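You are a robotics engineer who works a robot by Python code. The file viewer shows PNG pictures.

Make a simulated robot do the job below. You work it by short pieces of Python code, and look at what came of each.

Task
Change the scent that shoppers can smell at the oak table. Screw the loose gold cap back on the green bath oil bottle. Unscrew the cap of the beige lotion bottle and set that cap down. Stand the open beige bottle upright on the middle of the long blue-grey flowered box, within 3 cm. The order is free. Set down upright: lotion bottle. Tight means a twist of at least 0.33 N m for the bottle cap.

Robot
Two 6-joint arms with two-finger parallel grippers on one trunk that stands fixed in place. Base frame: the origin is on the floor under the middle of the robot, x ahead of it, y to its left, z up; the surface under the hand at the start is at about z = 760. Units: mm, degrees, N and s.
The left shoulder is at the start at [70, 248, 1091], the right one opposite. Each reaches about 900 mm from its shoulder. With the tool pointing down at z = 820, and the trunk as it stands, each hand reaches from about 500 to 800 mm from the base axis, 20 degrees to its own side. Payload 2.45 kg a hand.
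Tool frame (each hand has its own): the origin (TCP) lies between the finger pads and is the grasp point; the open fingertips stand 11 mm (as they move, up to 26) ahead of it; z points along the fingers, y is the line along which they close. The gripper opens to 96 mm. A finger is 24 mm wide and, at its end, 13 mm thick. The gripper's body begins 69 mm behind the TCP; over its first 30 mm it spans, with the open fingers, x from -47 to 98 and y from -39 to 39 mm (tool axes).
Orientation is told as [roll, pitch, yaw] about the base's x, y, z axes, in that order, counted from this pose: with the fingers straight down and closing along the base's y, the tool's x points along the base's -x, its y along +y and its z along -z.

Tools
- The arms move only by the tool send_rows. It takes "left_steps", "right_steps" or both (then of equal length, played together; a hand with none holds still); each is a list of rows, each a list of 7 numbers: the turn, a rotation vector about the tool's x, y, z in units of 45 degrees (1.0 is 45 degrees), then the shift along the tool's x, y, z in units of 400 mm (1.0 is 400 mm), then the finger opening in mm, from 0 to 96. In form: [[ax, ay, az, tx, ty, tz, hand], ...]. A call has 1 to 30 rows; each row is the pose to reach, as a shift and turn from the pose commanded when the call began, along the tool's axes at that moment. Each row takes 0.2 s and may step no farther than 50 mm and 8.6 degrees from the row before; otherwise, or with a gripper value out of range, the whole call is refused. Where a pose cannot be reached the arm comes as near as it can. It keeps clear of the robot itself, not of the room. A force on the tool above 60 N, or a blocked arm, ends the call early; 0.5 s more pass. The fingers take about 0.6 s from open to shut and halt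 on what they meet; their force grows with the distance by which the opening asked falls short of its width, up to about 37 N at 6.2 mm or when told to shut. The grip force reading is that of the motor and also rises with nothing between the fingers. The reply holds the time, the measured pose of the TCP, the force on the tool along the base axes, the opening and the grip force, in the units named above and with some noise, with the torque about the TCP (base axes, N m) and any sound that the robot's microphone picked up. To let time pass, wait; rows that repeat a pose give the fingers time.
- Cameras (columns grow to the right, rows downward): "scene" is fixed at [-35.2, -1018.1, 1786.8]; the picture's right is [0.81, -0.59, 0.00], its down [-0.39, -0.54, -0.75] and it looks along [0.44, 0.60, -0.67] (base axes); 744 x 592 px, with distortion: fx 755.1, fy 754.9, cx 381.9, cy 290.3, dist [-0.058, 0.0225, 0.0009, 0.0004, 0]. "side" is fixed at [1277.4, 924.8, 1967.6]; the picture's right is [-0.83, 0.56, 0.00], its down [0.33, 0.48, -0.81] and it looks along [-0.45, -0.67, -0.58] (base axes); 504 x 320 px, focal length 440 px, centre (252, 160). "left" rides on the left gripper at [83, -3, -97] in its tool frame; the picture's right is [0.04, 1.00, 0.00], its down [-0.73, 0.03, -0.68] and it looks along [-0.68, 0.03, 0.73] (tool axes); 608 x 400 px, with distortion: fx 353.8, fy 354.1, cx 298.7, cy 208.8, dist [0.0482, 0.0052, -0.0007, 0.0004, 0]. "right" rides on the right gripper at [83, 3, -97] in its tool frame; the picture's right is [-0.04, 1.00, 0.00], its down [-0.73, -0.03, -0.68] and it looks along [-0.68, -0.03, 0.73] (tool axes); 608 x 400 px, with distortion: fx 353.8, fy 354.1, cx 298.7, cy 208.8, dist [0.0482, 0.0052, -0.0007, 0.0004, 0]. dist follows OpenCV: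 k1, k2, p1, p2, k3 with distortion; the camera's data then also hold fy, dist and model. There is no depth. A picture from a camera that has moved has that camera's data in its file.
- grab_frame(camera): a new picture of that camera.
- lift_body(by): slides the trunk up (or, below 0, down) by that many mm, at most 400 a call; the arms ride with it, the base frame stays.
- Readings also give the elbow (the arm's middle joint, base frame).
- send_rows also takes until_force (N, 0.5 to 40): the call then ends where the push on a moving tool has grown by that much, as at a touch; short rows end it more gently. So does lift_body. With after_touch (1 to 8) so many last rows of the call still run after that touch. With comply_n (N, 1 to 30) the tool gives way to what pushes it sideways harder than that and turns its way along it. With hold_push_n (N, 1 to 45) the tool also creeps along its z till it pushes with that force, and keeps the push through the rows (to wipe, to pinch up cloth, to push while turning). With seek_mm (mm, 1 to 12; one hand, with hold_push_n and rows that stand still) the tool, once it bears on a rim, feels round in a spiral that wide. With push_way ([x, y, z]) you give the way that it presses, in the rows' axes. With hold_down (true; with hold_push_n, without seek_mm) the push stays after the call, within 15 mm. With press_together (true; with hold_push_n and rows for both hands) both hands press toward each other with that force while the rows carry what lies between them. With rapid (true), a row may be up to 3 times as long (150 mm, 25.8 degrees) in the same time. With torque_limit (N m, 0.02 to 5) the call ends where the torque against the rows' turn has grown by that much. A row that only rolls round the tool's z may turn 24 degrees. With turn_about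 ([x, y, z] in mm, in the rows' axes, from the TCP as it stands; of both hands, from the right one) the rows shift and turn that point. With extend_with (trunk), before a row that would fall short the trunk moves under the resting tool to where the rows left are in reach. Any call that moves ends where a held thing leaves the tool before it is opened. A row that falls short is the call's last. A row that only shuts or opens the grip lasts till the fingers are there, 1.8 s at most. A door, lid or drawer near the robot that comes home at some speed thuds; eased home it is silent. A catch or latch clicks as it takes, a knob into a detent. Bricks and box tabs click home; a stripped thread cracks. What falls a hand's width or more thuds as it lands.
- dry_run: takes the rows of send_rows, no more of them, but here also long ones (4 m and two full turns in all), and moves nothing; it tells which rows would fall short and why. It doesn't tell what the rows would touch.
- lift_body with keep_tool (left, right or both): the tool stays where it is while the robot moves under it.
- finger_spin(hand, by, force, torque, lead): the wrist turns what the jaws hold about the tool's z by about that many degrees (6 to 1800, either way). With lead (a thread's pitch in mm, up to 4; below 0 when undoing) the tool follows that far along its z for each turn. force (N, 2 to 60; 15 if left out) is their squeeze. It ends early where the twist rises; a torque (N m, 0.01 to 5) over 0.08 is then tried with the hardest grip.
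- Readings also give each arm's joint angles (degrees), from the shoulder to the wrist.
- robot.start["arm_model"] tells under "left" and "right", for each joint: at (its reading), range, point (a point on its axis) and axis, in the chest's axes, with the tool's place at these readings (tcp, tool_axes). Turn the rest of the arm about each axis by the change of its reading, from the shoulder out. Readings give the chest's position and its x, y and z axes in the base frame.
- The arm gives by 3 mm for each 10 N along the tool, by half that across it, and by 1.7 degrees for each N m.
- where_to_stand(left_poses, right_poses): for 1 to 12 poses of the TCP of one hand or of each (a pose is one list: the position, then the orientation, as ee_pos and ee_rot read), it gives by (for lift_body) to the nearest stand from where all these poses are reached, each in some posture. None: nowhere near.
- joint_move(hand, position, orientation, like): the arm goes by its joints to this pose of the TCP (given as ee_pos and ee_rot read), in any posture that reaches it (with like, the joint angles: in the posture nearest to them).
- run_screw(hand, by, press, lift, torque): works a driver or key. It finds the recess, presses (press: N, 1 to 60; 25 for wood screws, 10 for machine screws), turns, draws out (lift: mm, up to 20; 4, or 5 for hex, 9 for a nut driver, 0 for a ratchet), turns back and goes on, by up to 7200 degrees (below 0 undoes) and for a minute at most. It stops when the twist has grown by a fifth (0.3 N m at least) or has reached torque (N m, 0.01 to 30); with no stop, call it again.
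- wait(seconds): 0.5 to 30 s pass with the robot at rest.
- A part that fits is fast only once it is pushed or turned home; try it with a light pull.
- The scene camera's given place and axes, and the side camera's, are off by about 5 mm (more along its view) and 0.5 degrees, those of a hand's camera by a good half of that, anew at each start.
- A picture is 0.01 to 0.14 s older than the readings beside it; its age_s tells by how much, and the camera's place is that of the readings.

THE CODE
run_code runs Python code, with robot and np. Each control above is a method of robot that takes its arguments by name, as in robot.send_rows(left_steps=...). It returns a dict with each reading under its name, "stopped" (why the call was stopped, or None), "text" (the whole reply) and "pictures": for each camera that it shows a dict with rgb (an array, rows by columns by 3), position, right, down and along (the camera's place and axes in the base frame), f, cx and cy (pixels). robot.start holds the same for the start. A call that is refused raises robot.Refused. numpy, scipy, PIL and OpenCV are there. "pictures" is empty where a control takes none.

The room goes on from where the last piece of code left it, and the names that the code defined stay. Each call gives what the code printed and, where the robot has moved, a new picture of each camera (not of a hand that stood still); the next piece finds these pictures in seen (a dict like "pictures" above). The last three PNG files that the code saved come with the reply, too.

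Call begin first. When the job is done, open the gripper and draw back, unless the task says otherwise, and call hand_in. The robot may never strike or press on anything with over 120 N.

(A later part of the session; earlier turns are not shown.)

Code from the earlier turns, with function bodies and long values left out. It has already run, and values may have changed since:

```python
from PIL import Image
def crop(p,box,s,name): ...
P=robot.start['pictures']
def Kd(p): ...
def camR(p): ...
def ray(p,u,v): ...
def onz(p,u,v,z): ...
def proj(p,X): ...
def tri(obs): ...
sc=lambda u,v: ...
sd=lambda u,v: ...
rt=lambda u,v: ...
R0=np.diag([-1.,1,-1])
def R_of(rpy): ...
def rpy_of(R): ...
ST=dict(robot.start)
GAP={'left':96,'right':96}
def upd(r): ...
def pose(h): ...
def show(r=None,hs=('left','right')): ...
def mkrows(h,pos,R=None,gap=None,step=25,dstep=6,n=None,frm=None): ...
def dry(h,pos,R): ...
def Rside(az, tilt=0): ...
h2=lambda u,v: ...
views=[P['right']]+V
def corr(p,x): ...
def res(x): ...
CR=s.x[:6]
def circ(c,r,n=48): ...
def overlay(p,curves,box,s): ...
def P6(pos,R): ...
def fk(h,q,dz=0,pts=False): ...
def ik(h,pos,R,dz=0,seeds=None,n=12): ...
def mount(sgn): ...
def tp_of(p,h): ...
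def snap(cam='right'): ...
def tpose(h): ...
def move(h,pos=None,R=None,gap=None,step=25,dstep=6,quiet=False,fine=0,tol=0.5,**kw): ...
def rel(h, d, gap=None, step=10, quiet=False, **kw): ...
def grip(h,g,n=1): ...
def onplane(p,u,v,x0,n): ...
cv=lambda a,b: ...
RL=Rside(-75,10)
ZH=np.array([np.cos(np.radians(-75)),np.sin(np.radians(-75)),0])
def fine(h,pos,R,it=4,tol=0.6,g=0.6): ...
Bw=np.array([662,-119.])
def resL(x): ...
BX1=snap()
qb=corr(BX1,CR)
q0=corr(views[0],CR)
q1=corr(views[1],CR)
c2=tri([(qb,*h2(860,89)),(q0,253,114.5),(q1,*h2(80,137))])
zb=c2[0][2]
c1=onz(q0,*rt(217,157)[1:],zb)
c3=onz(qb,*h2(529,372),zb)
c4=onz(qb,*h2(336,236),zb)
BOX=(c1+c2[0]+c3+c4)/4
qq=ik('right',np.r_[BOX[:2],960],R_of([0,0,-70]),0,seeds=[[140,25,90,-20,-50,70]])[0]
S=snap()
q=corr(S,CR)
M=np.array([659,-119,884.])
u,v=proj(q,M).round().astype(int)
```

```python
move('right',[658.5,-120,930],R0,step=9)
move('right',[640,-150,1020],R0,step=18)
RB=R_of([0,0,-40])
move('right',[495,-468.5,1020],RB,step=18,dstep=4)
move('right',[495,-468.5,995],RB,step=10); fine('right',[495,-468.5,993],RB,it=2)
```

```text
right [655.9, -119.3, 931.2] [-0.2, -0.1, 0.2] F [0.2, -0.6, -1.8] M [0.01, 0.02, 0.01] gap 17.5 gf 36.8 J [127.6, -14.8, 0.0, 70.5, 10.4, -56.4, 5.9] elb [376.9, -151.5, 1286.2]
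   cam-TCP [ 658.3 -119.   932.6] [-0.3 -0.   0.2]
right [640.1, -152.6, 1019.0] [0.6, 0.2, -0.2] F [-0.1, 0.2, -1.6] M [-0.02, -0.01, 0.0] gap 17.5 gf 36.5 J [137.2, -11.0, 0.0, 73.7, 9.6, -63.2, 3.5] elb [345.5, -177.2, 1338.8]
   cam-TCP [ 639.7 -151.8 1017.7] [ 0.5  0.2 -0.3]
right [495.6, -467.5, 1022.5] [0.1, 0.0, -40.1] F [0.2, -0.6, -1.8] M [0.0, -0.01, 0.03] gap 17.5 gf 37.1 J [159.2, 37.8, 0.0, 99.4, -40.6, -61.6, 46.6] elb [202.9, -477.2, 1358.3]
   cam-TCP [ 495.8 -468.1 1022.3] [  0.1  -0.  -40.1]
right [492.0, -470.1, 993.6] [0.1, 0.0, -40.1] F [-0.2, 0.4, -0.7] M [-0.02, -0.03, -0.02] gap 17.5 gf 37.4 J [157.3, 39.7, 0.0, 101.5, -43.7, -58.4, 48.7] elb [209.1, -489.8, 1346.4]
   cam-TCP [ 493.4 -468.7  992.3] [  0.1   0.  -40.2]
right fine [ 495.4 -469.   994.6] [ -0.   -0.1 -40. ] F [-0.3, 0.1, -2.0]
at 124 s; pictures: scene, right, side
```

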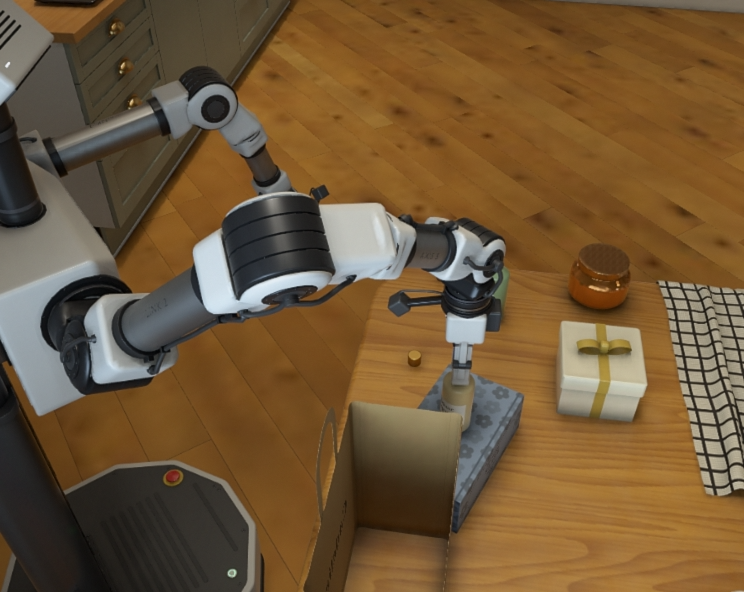

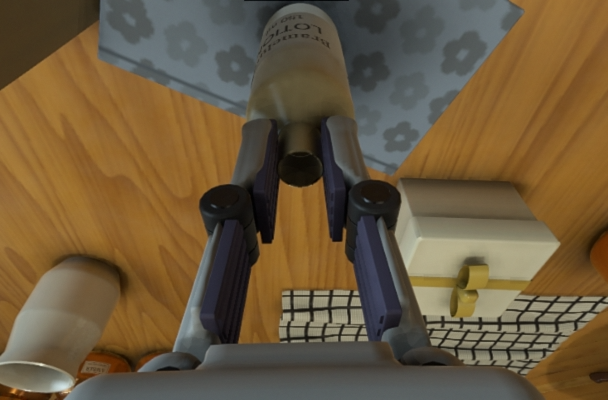

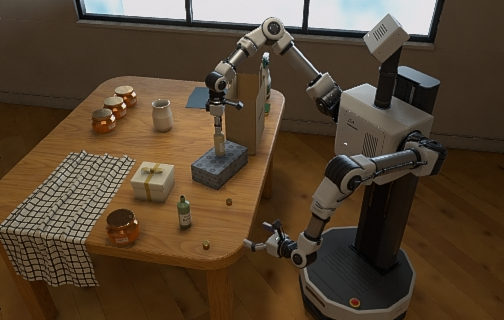

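```python
S=snap(); q=corr(S,CR)
for X,uv in ((c1,(523,10)),(c2[0],(391,177)),(c3,(98,59))): print(proj(q,X).round(1),uv)
r=rel('right',[0,0,-30],step=2,until_force=2.5)
upd(robot.wait(seconds=1)); show(None,('right',))
```

```text
[523.2  13.1] (523, 10)
[392.3 173.1] (391, 177)
[91.9 55.4] (98, 59)
STOPPED: stopped in row 10 (right hand): the force on the tool changed by as much as was asked; the commanded pose now lies on the row's line, as far along as the tool got
right [494.0, -468.8, 979.8] [-0.1, -0.1, -39.9] F [0.5, 0.6, -1.5] M [-0.01, 0.03, -0.02] gap 17.5 gf 37.2 J [155.8, 39.8, 0.0, 102.0, -44.5, -56.6, 49.2] elb [216.1, -491.0, 1340.2]
   cam-TCP [ 494.9 -466.4  980.2] [ -0.1   0.  -39.8]
right [494.1, -468.8, 979.8] [-0.1, -0.1, -39.9] F [0.2, -0.2, -2.1] M [0.01, -0.01, -0.01] gap 17.5 gf 36.8 J [155.8, 39.7, 0.0, 102.0, -44.5, -56.6, 49.2] elb [216.1, -491.0, 1340.2]
at 128 s; pictures: scene, right, side
```

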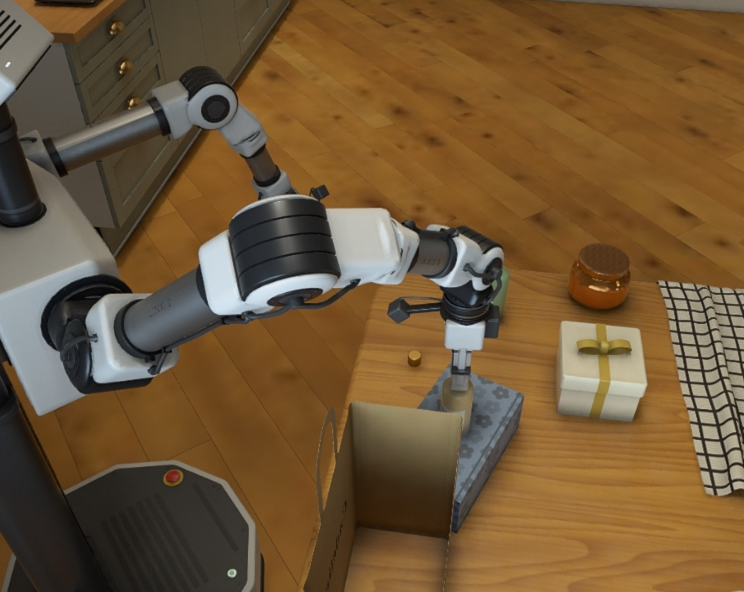

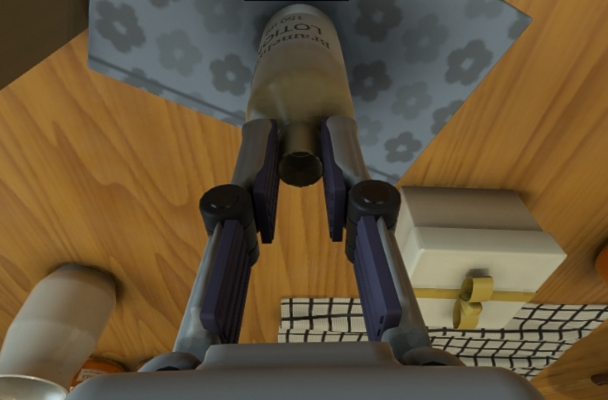

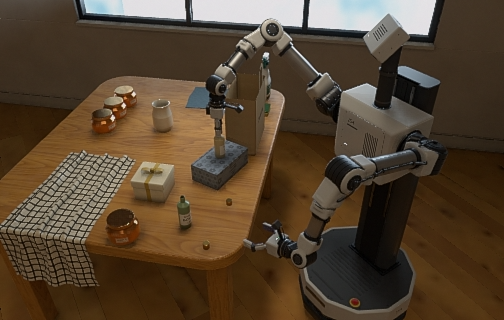

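```python
def settle_down(h,thr=-0.6,n=5,d=0.8):
    for i in range(n):
        p,R=pose(h); row=[0,0,0]+list(R.T@np.array([0,0,-d])/400)+[float(GAP[h])]
        upd(robot.send_rows(**{h+'_steps':[row]})); upd(robot.wait(seconds=0.6))
        print(ST[h+'_ee_pos'],ST[h+'_ft_force'])
        if ST[h+'_ft_force'][2]>thr: return True
    return False
print(settle_down('right'))
```

```text
[494.1, -468.8, 979.8] [0.2, 0.5, -1.9]
[495.7, -470.3, 978.3] [-0.4, -0.1, 3.4]
True
at 130 s; pictures: scene, side
```

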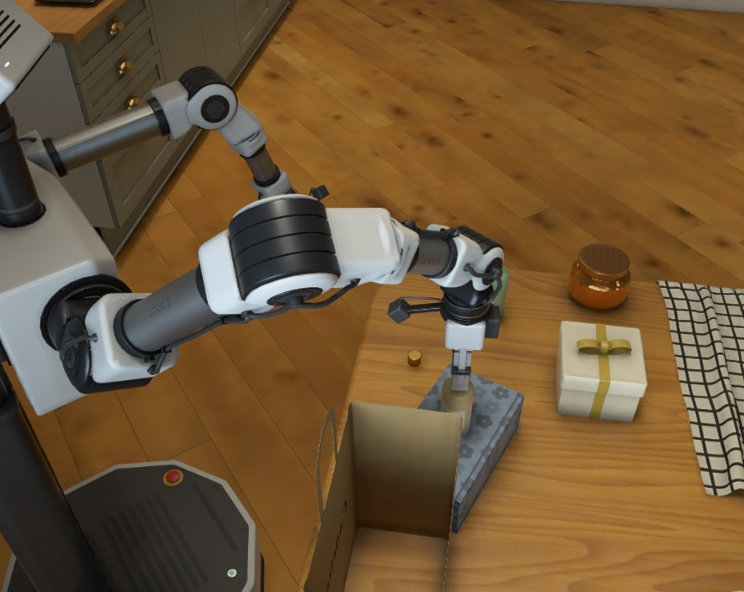

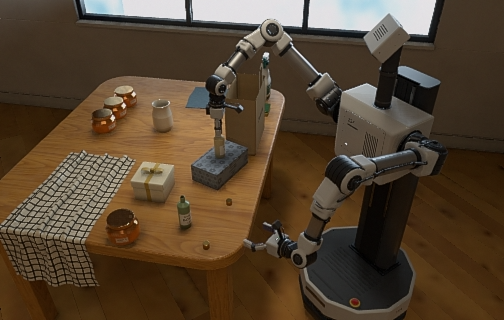

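```python
grip('right',28); grip('right',50)
move('right',[495,-468.5,1060],RB,step=12)
S1=snap()
move('right',[560,-340,1090],R_of([0,0,-100]),gap=96,dstep=8)
BX2=snap(); crop(BX2,(0,0,608,400),2,'a.png')
def Rtilt(az,th): return R_of([0,-th,az])
for nm,pos,R in (('cap',[769,-100,790],Rtilt(10,20)),('neck',[782,-243,910],Rtilt(0,20)),('neck up',[782,-243,950],Rtilt(0,20)),('W',[654,-118,910],Rtilt(0,20))):
    print(nm,ik('right',np.array(pos,float),R,0,seeds=[[115,-5,50,0,-60,0]]))
```

```text
right [496.0, -470.5, 978.2] [-0.1, 0.0, -39.9] F [-0.6, -0.6, 0.4] M [-0.01, -0.03, 0.0] gap 27.8 gf 0.0 J [155.6, 39.7, 0.0, 101.8, -44.3, -56.6, 49.0] elb [218.6, -487.9, 1342.0]
right [495.6, -470.2, 978.0] [-0.1, 0.1, -39.9] F [-1.1, 0.1, -0.2] M [0.01, -0.03, 0.02] gap 49.8 gf 0.1 J [155.6, 39.7, 0.0, 101.8, -44.2, -56.7, 49.0] elb [218.6, -487.9, 1342.0]
right [493.6, -470.7, 1058.0] [-0.1, 0.1, -39.9] F [0.7, 0.8, 0.4] M [0.0, 0.01, -0.01] gap 49.8 gf 0.1 J [161.9, 36.4, 0.0, 96.5, -38.0, -66.6, 44.1] elb [193.7, -468.0, 1365.8]
   cam-TCP [ 494.8 -470.9 1058.3] [ -0.1   0.1 -39.9]
right [560.1, -336.4, 1090.8] [0.3, 0.1, -100.2] F [0.2, -0.3, -1.4] M [0.03, -0.01, 0.0] gap 96.0 gf 0.0 J [154.1, 12.3, 0.0, 89.7, -12.4, -63.8, 100.1] elb [259.3, -331.7, 1408.9]
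   cam-TCP [ 560.2 -335.6 1091.8] [   0.4   -0.  -100.1]
cap [array([103., -13.,   0.,  49.,   3., -34.,   1.])]
neck [array([116.,  -1.,   0.,  54.,   0., -41.,   1.])]
neck up [array([119.,  -1.,   0.,  53.,   0., -46.,   1.])]
W [array([133., -19.,   0.,  91.,  19., -23.,  -1.])]
at 135 s; pictures: scene, right, side, a.png
```

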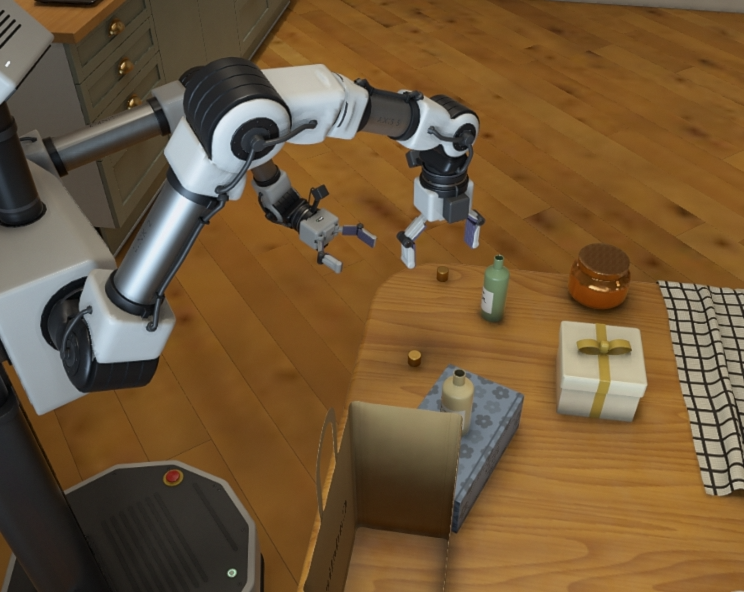

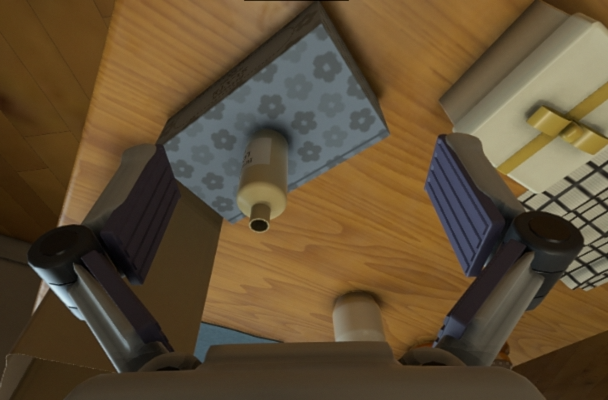

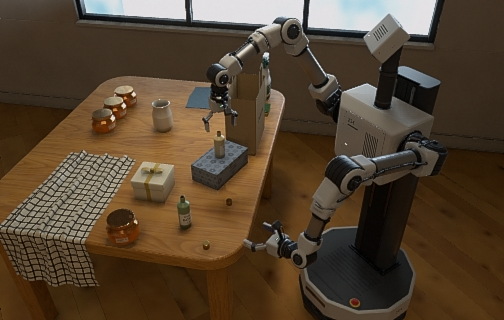

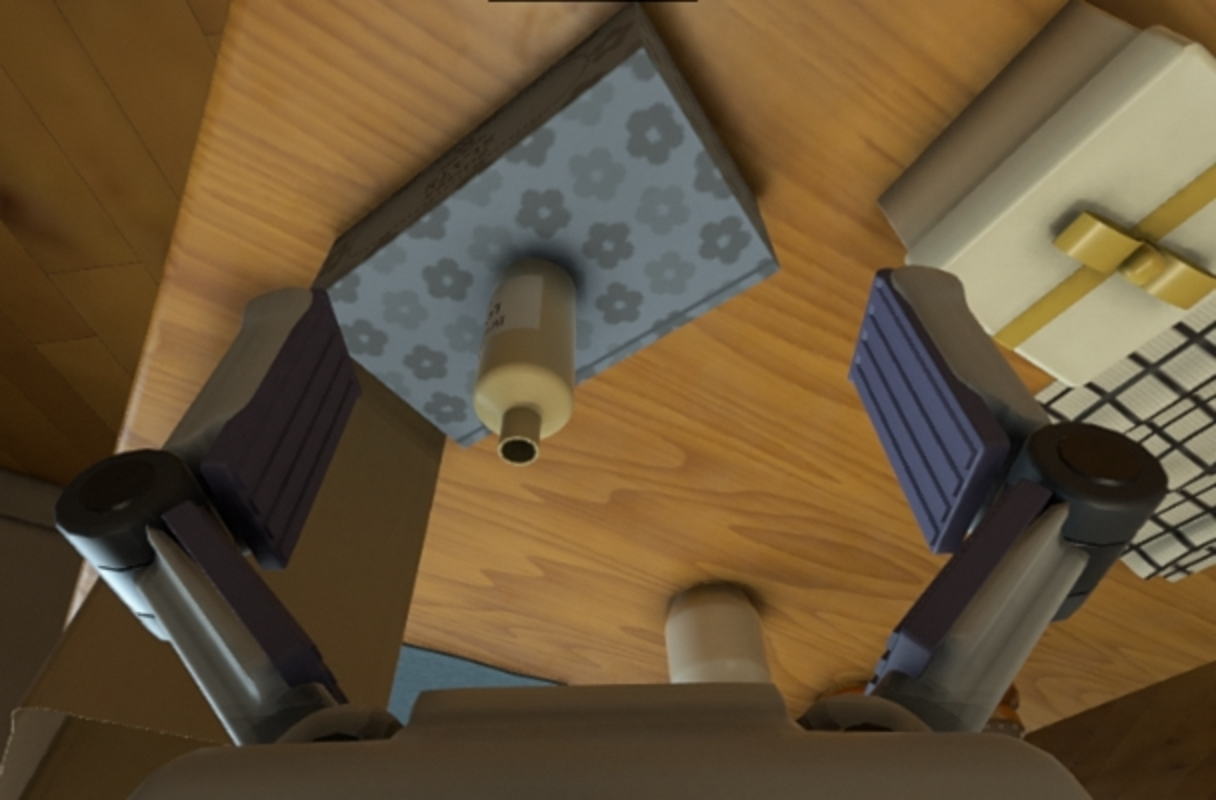

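```python
q=corr(BX2,CR)
a=onz(q,*h2(643,46),845); b=onz(q,*h2(779,268),845); c=onz(q,*h2(467,447),845)
print('box mid',((a+c)/2).round(1),'mouth',onz(q,*h2(518,450),845+124).round(1))
move('left',np.r_[Bw,840]-170*ZH,RL,step=15)
move('right',[660,-200,1020],R0,gap=50,dstep=8)
RC_=Rtilt(10,20); zt=RC_[:,2]
Cc=np.array([777.2,-98.3,776])
tip=Cc+zt*(776-767.5)/(-zt[2]); TC_=tip-25.5*zt; print(TC_)
move('right',TC_-70*zt+[0,0,50],RC_,step=20)
move('right',TC_-40*zt,RC_,step=15); fine('right',TC_-40*zt,RC_,it=2)
S=snap(); q=corr(S,CR); M=np.array([777.2,-98.3,785])
u,v=proj(q,M).round().astype(int)
Image.fromarray(overlay(q,[circ(M,12),circ(np.r_[M[:2],760.5],12)],(u-80,v-90,u+80,v+70),6)).save('a.png')
```

```text
box mid [ 497.3 -470.9  845. ] mouth [ 495.4 -472.1  969. ]
left [618.8, 46.8, 837.8] [1.4, 79.9, 106.3] F [0.2, -0.1, 0.3] M [-0.04, -0.03, -0.02] gap 96.0 gf 0.1 J [106.0, -0.6, 0.0, 88.3, 101.9, -76.0, 17.6] elb [438.5, 244.6, 1161.1]
   cam-TCP [618.3  46.6 838.8] [  1.  80. 106.]
right [661.0, -203.5, 1019.8] [-0.1, 0.2, 0.0] F [0.4, -0.2, -0.6] M [0.0, 0.01, 0.03] gap 49.6 gf 0.2 J [134.3, -5.0, 0.0, 68.5, 3.7, -65.7, 2.1] elb [362.4, -214.6, 1329.3]
   cam-TCP [ 660.7 -201.9 1019.9] [-0.1  0.2 -0. ]
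[771.65773176 -99.27725143 791.46216183]
right [747.2, -105.6, 908.4] [0.1, -20.2, 9.6] F [0.5, 0.1, 0.1] M [0.03, -0.01, 0.0] gap 49.6 gf 0.0 J [121.3, -14.0, 0.0, 64.4, 10.1, -36.2, -3.5] elb [399.4, -157.3, 1255.7]
   cam-TCP [ 747.5 -104.7  911.7] [ -0.  -20.    9.7]
right [760.2, -100.2, 824.9] [0.0, -20.2, 10.2] F [0.5, 0.2, -0.5] M [0.03, 0.04, 0.02] gap 49.6 gf 0.0 J [110.3, -13.7, 0.0, 57.4, 6.5, -31.8, -1.4] elb [425.3, -158.6, 1188.8]
   cam-TCP [ 761.7 -100.   826.1] [ -0.1 -20.4  10.2]
right fine [ 760.  -101.9  829. ] [  0.4 -20.   10.2] F [-0.4, 0.4, -0.9]
at 145 s; pictures: scene, right, left, side, a.png
```

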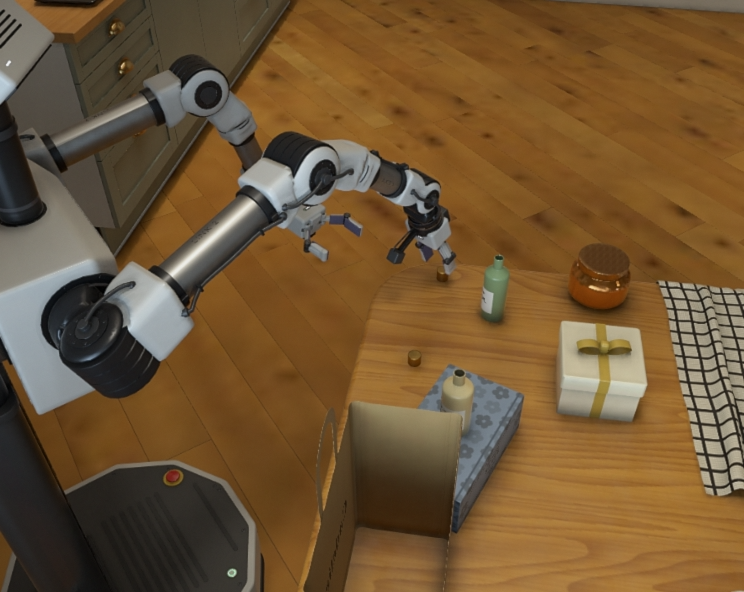

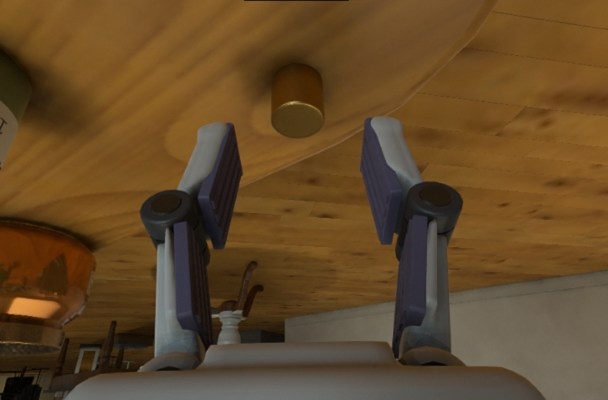

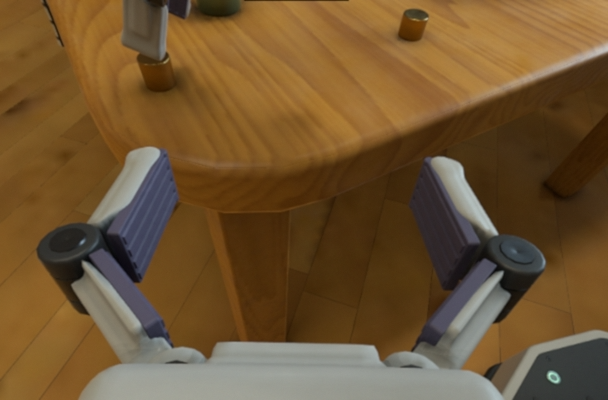

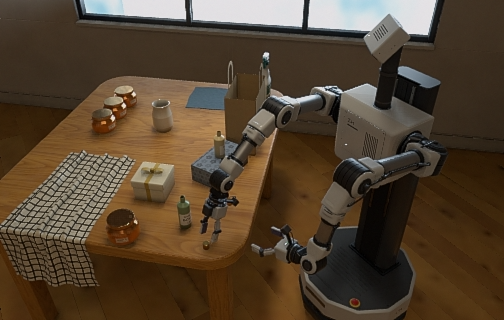

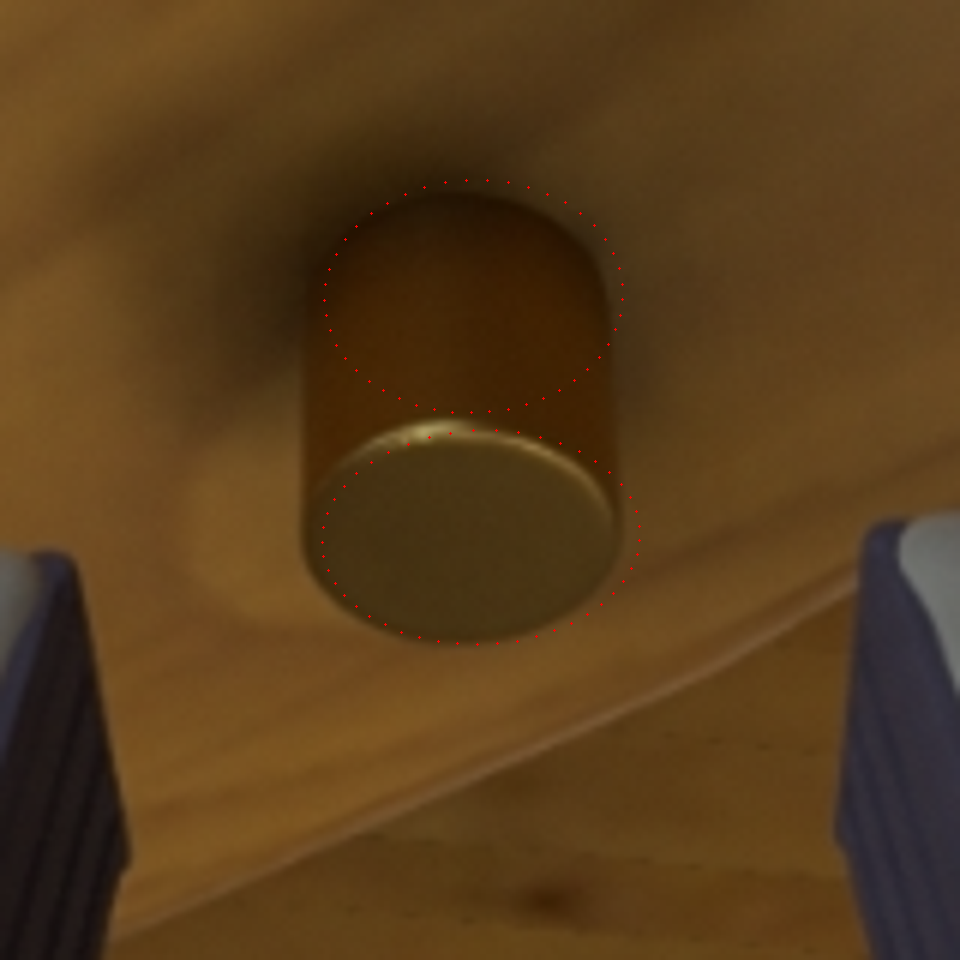

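```python
TC_=TC_+[0.3,-1.5,1.0]
move('right',TC_,RC_,step=8); fine('right',TC_,RC_,it=3)
grip('right',32); grip('right',0,2)
pg,Rg=tpose('right'); print(pg)
rel('right',[-8,-2,35],step=9)
```

```text
right [770.4, -100.0, 793.1] [-0.1, -20.1, 9.9] F [0.1, 0.0, 0.0] M [-0.01, 0.05, 0.02] gap 49.6 gf 0.1 J [104.3, -13.1, 0.0, 50.6, 3.6, -33.0, 0.6] elb [433.2, -164.0, 1152.1]
   cam-TCP [771.7 -98.9 792.6] [ -0.1 -20.   10. ]
right fine [ 772.  -100.9  792.2] [ -0.  -20.1  10. ] F [0.2, 0.6, -0.2]
right [771.7, -101.1, 791.9] [-0.1, -19.9, 10.0] F [0.0, -0.6, -0.3] M [-0.01, 0.01, 0.0] gap 31.6 gf 0.2 J [104.1, -13.0, 0.0, 50.3, 3.5, -33.2, 0.6] elb [432.2, -165.2, 1150.9]
right [771.3, -101.7, 791.8] [-0.1, -19.9, 10.0] F [-0.5, 0.1, 0.1] M [0.02, 0.01, -0.02] gap 25.6 gf 37.0 J [104.1, -12.9, 0.0, 50.4, 3.5, -33.2, 0.6] elb [432.2, -165.2, 1150.9]
[ 771.97356362 -100.59987197  791.00130556]
right [763.6, -104.3, 826.9] [-0.1, -19.9, 10.0] F [0.3, 0.0, -0.2] M [-0.02, -0.02, 0.01] gap 25.6 gf 37.0 J [110.2, -13.4, 0.0, 56.6, 6.0, -33.0, -1.0] elb [422.0, -161.3, 1187.5]
   cam-TCP [ 763.4 -103.2  829. ] [ -0.1 -19.9  10. ]
at 151 s; pictures: scene, right, side
```

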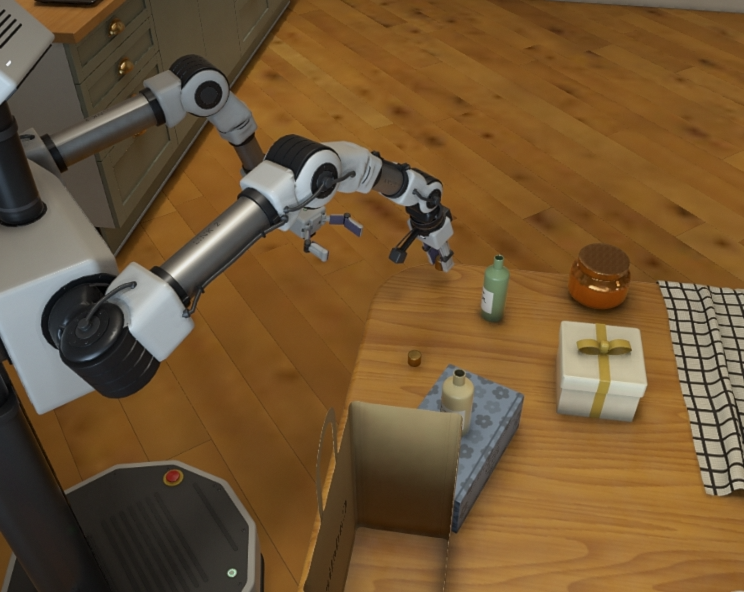

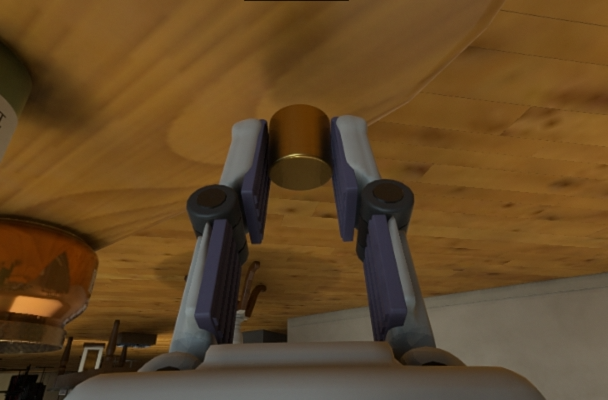

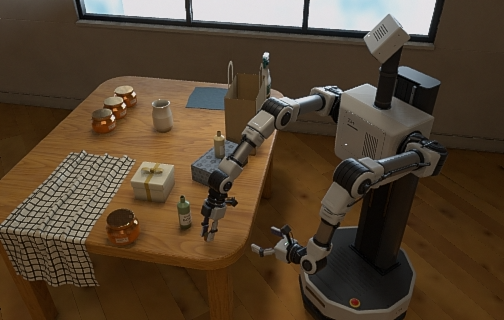

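```python
RT=Rtilt(0,20)
move('right',[690,-150,840],RT,step=18)
move('right',[679,-255,830],RT,step=18)
move('right',[679,-255,802],RT,step=10); fine('right',[679,-255,800],RT,it=2)
r=rel('right',[0,0,-14],step=2,until_force=2)
settle_down('right',thr=0.5,n=3)
```

```text
right [686.7, -149.0, 838.7] [-0.2, -20.0, -0.2] F [-0.3, 0.3, -0.6] M [0.02, 0.02, -0.03] gap 25.6 gf 36.8 J [122.5, -13.0, 0.0, 84.0, 8.0, -18.1, 5.2] elb [393.8, -164.7, 1264.8]
   cam-TCP [ 688.8 -148.   839.5] [ -0.2 -20.1   0.1]
right [679.0, -256.3, 828.1] [0.0, -20.0, 0.0] F [0.2, 0.4, -0.4] M [-0.03, 0.04, 0.01] gap 25.6 gf 36.6 J [122.5, 1.0, 0.0, 88.5, -1.0, -13.8, 0.1] elb [404.5, -257.6, 1267.4]
   cam-TCP [ 679.4 -255.5  828.2] [ -0.1 -19.9  -0. ]
right [678.7, -255.0, 801.5] [0.0, -20.0, -0.1] F [-1.1, -0.2, -0.8] M [-0.01, 0.05, 0.01] gap 25.6 gf 37.0 J [119.4, 1.0, 0.0, 87.7, -0.9, -11.5, -0.1] elb [412.2, -252.0, 1251.3]
   cam-TCP [ 678.4 -254.1  803.2] [ -0.  -19.9   0. ]
right fine [ 680.3 -253.5  802.2] [  0.  -20.   -0.1] F [0.5, -0.6, -0.4]
STOPPED: stopped in row 6 (right hand): the force on the tool changed by as much as was asked; the commanded pose now lies on the row's line, as far along as the tool got
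right [677.5, -257.1, 791.3] [0.0, -20.1, -0.1] F [-0.9, 0.7, 0.2] M [-0.02, 0.02, -0.01] gap 25.6 gf 37.2 J [118.0, 1.1, 0.0, 86.9, -0.9, -10.8, -0.2] elb [416.0, -255.9, 1239.7]
   cam-TCP [ 680.7 -256.3  791.6] [  0. -20.  -0.]
[677.5, -257.0, 791.3] [0.4, 0.6, -0.5]
[677.7, -256.7, 791.3] [-0.5, -0.9, 2.7]
at 159 s; pictures: scene, right, side
```

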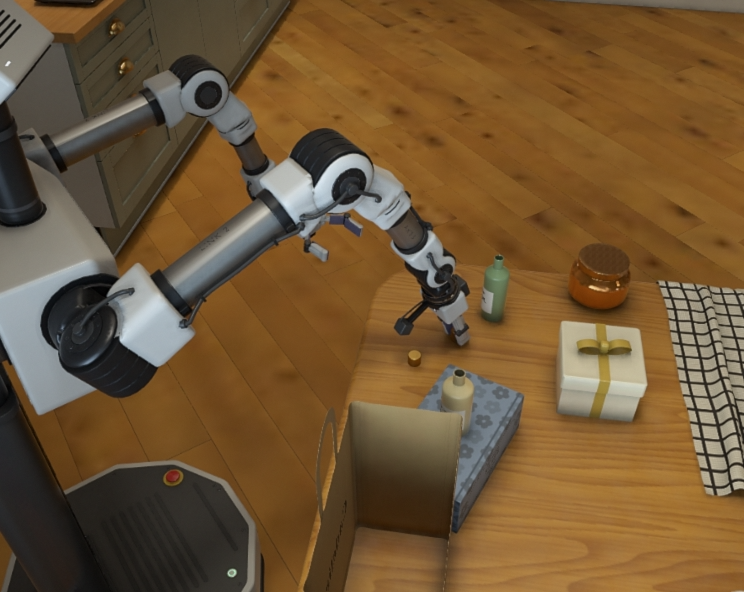

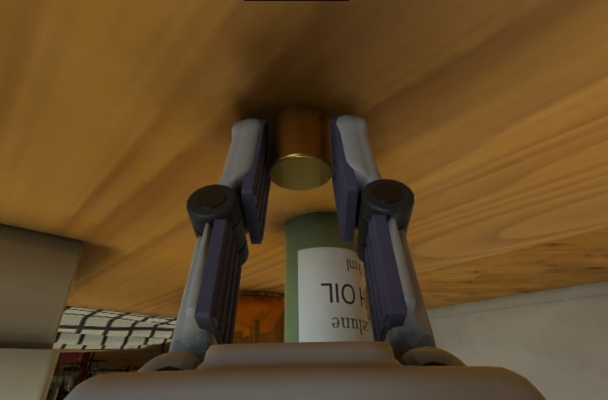

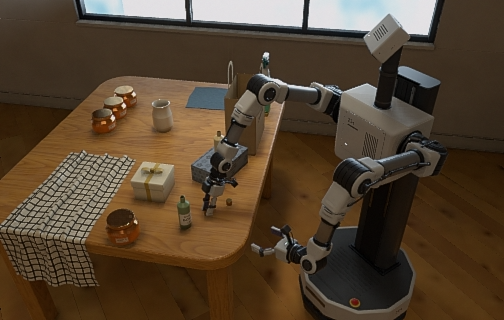

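```python
grip('right',46)
move('right',[672,-256,850],RT,step=12)
move('right',[690,-250,975],RT,step=22)
zt=RT[:,2]
N=np.array([787.8,-243.3,896]); tip=N+zt*(896-887)/(-zt[2]); TN=tip-25.5*zt; print(TN)
move('right',TN-55*zt,RT,step=18)
move('right',TN-35*zt,RT,step=10); fine('right',TN-35*zt,RT,it=2)
S=snap(); q=corr(S,CR); M=np.array([787.8,-243.3,905.5]); GS0=S
u,v=proj(q,M).round().astype(int)
Image.fromarray(overlay(q,[circ(M,9),circ(M-[0,0,22],9)],(u-80,v-100,u+80,v+60),6)).save('a.png')
```

```text
right [678.8, -256.7, 789.9] [0.0, -19.9, -0.1] F [-1.4, 0.3, -0.8] M [0.01, -0.02, 0.0] gap 46.6 gf 0.0 J [117.9, 1.1, 0.0, 86.9, -0.9, -10.8, -0.2] elb [419.0, -254.9, 1240.6]
right [671.3, -257.3, 849.3] [0.0, -19.9, -0.1] F [-0.6, 0.3, 0.2] M [0.04, -0.03, -0.01] gap 46.6 gf 0.1 J [125.7, 1.3, 0.0, 90.9, -1.5, -14.6, 0.2] elb [394.2, -255.5, 1283.3]
   cam-TCP [ 671.8 -255.7  849.9] [  0.1 -19.9  -0.2]
right [688.3, -250.7, 975.5] [0.1, -20.4, -0.1] F [-0.4, 0.0, -0.2] M [0.03, -0.03, 0.01] gap 46.6 gf 0.0 J [136.9, 0.4, 0.0, 85.8, -0.2, -30.4, -0.1] elb [349.9, -252.9, 1345.8]
   cam-TCP [ 689.1 -249.3  976.9] [  0.2 -20.5  -0.1]
[ 782.35421845 -243.3         910.96216183]
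right [764.2, -245.4, 960.2] [-0.3, -19.9, 0.0] F [-0.5, -0.2, 0.6] M [0.01, -0.04, 0.0] gap 46.6 gf 0.0 J [124.3, -0.4, 0.0, 62.2, -0.2, -42.0, 0.6] elb [397.6, -246.1, 1279.2]
   cam-TCP [ 763.1 -243.9  962.3] [ -0.3 -19.9   0.1]
right [770.6, -243.7, 943.8] [0.1, -20.2, -0.1] F [-0.5, -0.1, -0.8] M [0.0, 0.01, -0.03] gap 46.6 gf 0.0 J [122.0, -0.5, 0.0, 60.8, 0.3, -40.8, 0.3] elb [404.9, -244.4, 1262.3]
   cam-TCP [ 769.7 -242.9  943.3] [  0.2 -20.2  -0.2]
right fine [ 771.4 -243.3  943.8] [ -0.2 -19.7   0.1] F [0.0, 0.4, 0.1]
at 166 s; pictures: scene, right, side, a.png
```

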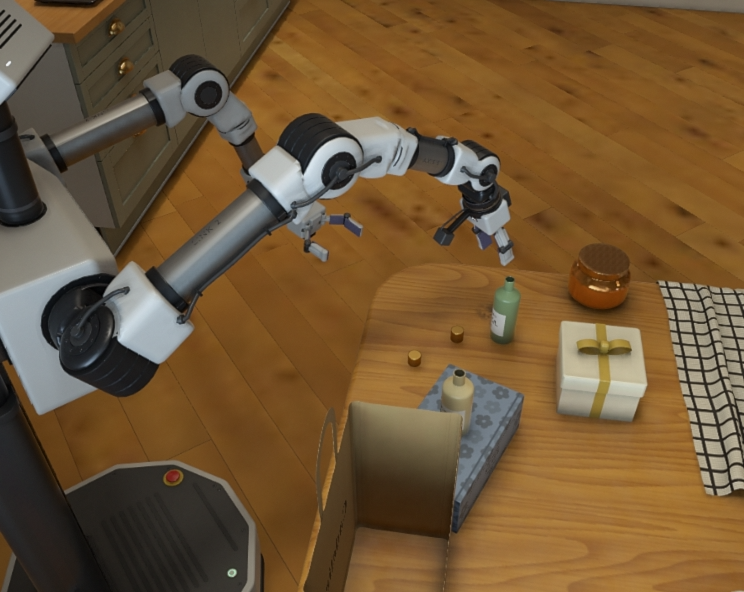

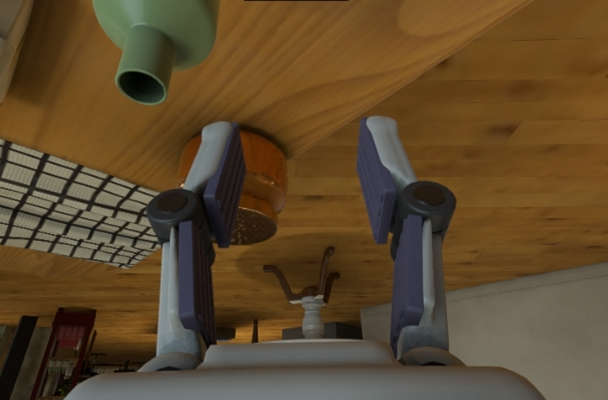

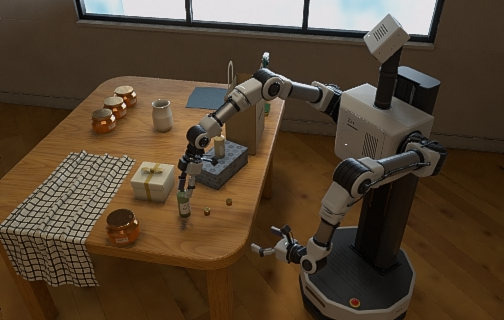

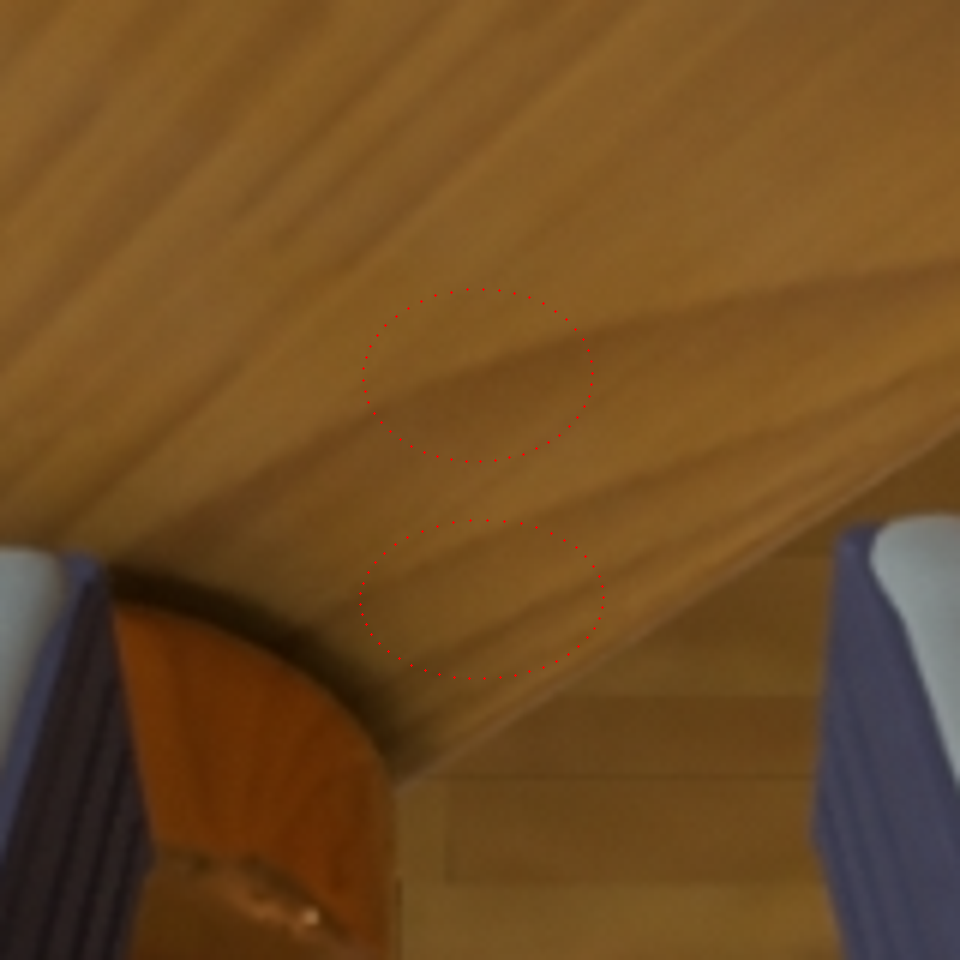

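```python
print('mouth from last view',onz(q,141,86.5,905.5).round(1))
move('right',[700,-260,1010],R0,gap=96,step=20)
G1=snap()
move('right',[640,-230,1020],R0,step=20)
G2=snap(); SC=snap('scene')
crop(G1,(0,0,608,400),2,'a.png'); crop(G2,(0,0,608,400),2,'b.png')
a=np.array(Image.fromarray(P['scene']['rgb']).crop((380,230,660,450)).resize((840,660),Image.BICUBIC)); b=np.array(Image.fromarray(SC['rgb']).crop((380,230,660,450)).resize((840,660),Image.BICUBIC))
Image.fromarray(np.hstack([a,b])).save('c.png')
```

```text
mouth from last view [ 760.7 -302.7  905.5]
right [699.4, -262.4, 1009.3] [0.0, -0.2, 0.2] F [-1.3, 0.4, 0.0] M [0.0, -0.01, 0.02] gap 95.8 gf 0.0 J [127.0, 1.4, 0.0, 56.0, -0.9, -70.5, -1.0] elb [387.3, -256.4, 1293.3]
   cam-TCP [ 700.5 -261.3 1009.5] [-0.  -0.1  0.1]
right [638.6, -231.3, 1018.1] [0.0, 0.0, 0.1] F [-0.6, 0.0, 0.3] M [0.02, -0.02, -0.01] gap 95.8 gf 0.1 J [137.9, -2.0, 0.0, 76.1, 1.7, -61.4, 0.4] elb [346.1, -234.6, 1349.0]
   cam-TCP [ 640.7 -230.8 1019. ] [0.1 0.1 0.1]
at 169 s; pictures: scene, right, side, a.png, b.png, c.png
```

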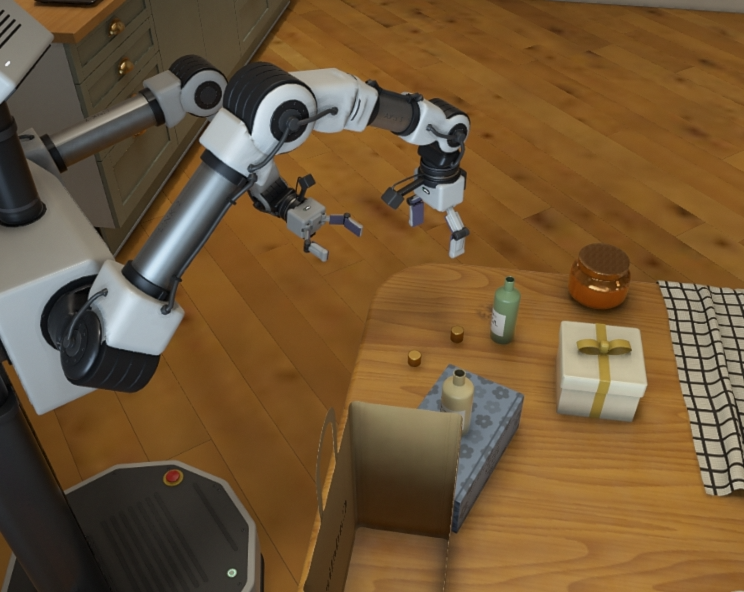

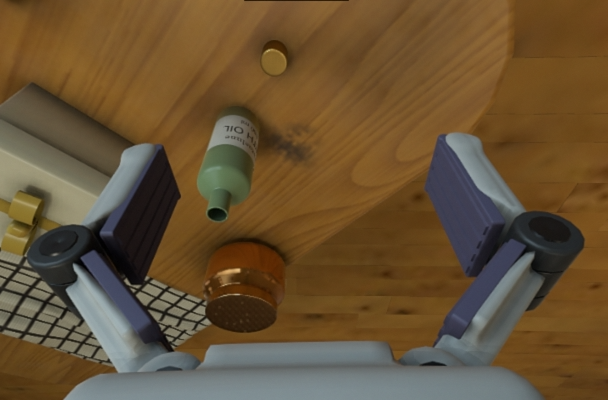

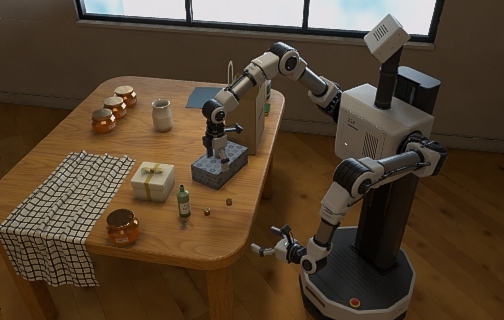

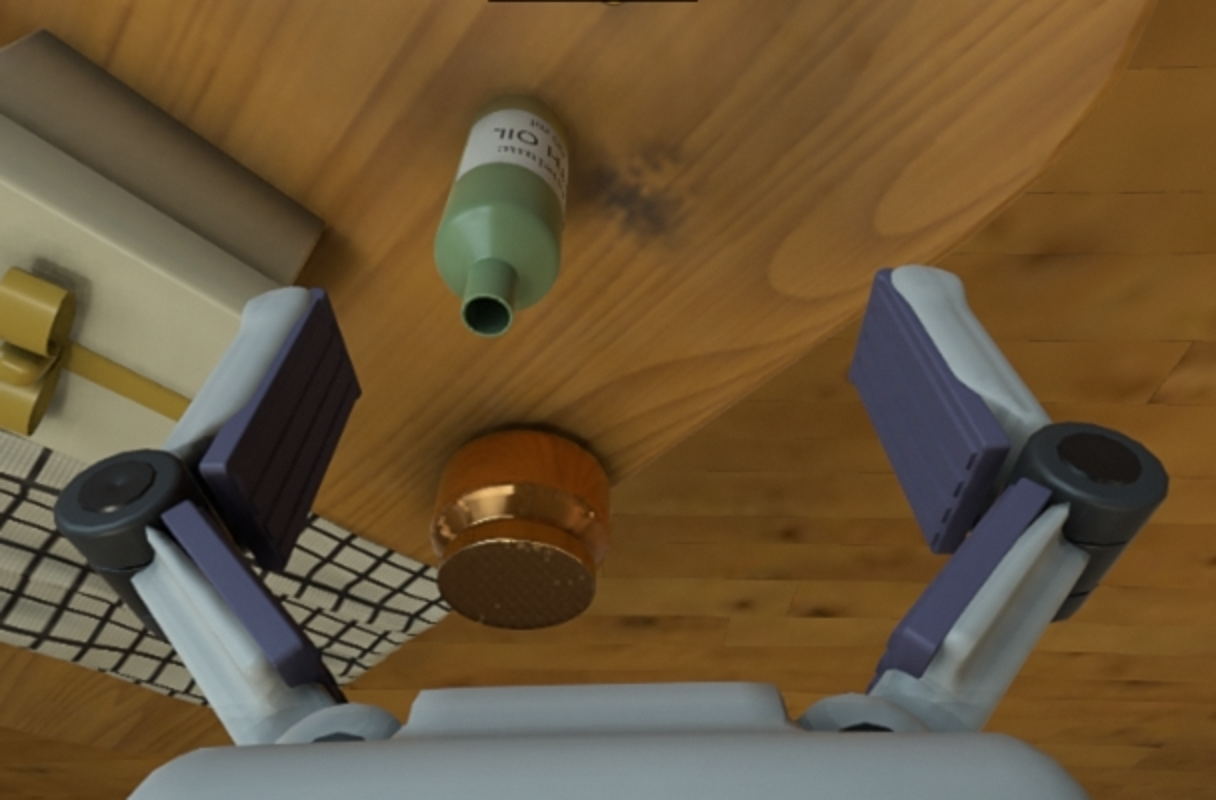

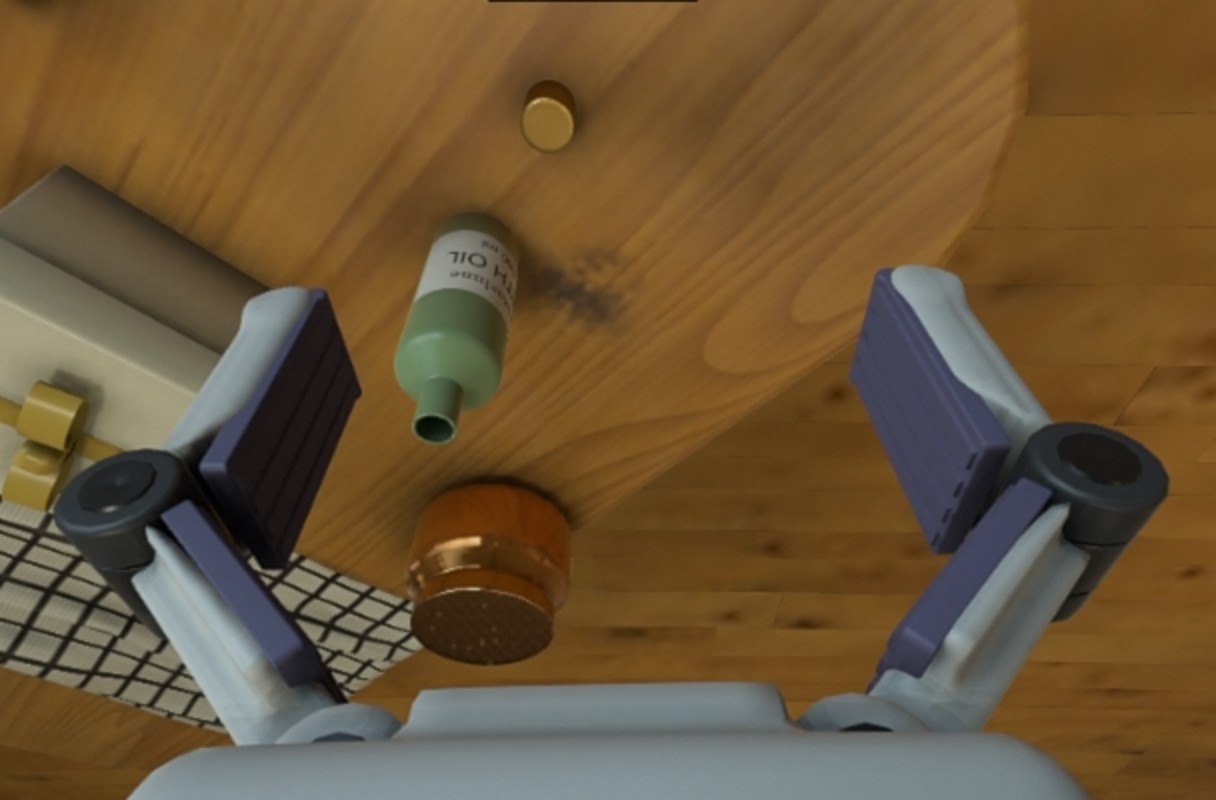

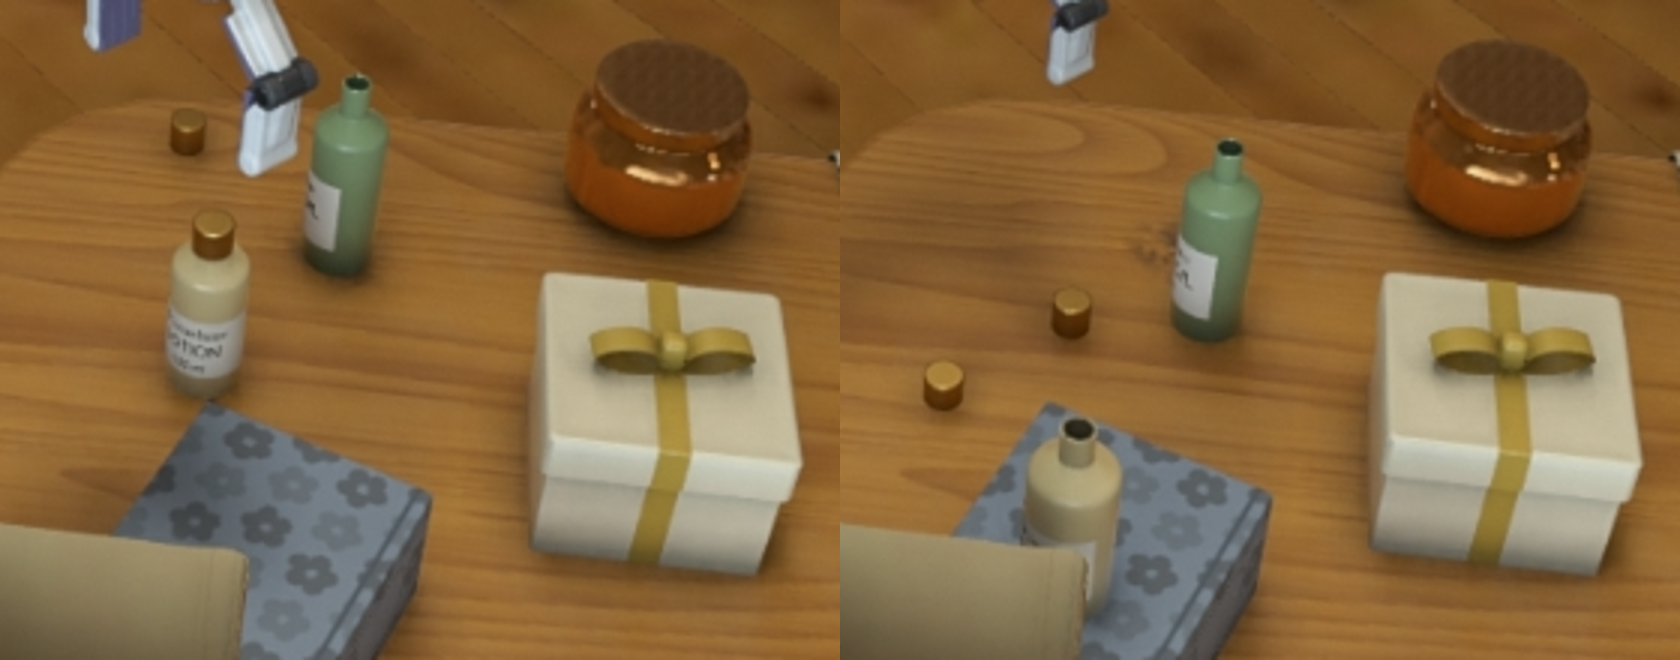

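```python
qa,qb_,qc=corr(G1,CR),corr(G2,CR),corr(GS0,CR)
G2p=tri([(qa,*h2(486.5,315)),(qb_,*h2(434,428)),(qc,141,86.5)]); print('mouth',G2p)
print('mark',onz(qa,*h2(640,205),760.5).round(),onz(qb_,*h2(590,298),760.5).round())
print('cap',onz(qb_,*h2(548,124),784.5).round(1))
move('right',[700,-215,930],R0,gap=96,step=20)
G3=snap(); q=corr(G3,CR); u,v=proj(q,[783,-248,760.5]).round().astype(int)
crop(G3,(u-100,max(0,v-80),u+100,v+80),5,'a.png')
q=corr(views[5],CR); u,v=proj(q,[783,-248,760.5]).round().astype(int)
crop(views[5],(u-100,max(0,v-80),u+100,v+80),5,'b.png')
```

```text
mouth (array([ 758.7, -301.2,  908.4]), [0.0, 0.6, 0.6])
mark [ 796. -242.  760.] [ 798. -239.  760.]
cap [ 686.9 -254.6  784.5]
right [699.7, -213.4, 930.8] [0.2, 0.2, 0.0] F [-0.2, -0.6, -0.6] M [0.01, 0.0, 0.01] gap 95.8 gf 0.1 J [121.5, -3.4, 0.0, 59.6, 2.2, -61.8, 1.8] elb [407.7, -227.7, 1259.4]
   cam-TCP [ 700.7 -213.3  931.1] [ 0.1  0.2 -0. ]
at 171 s; pictures: scene, right, side, a.png, b.png
```

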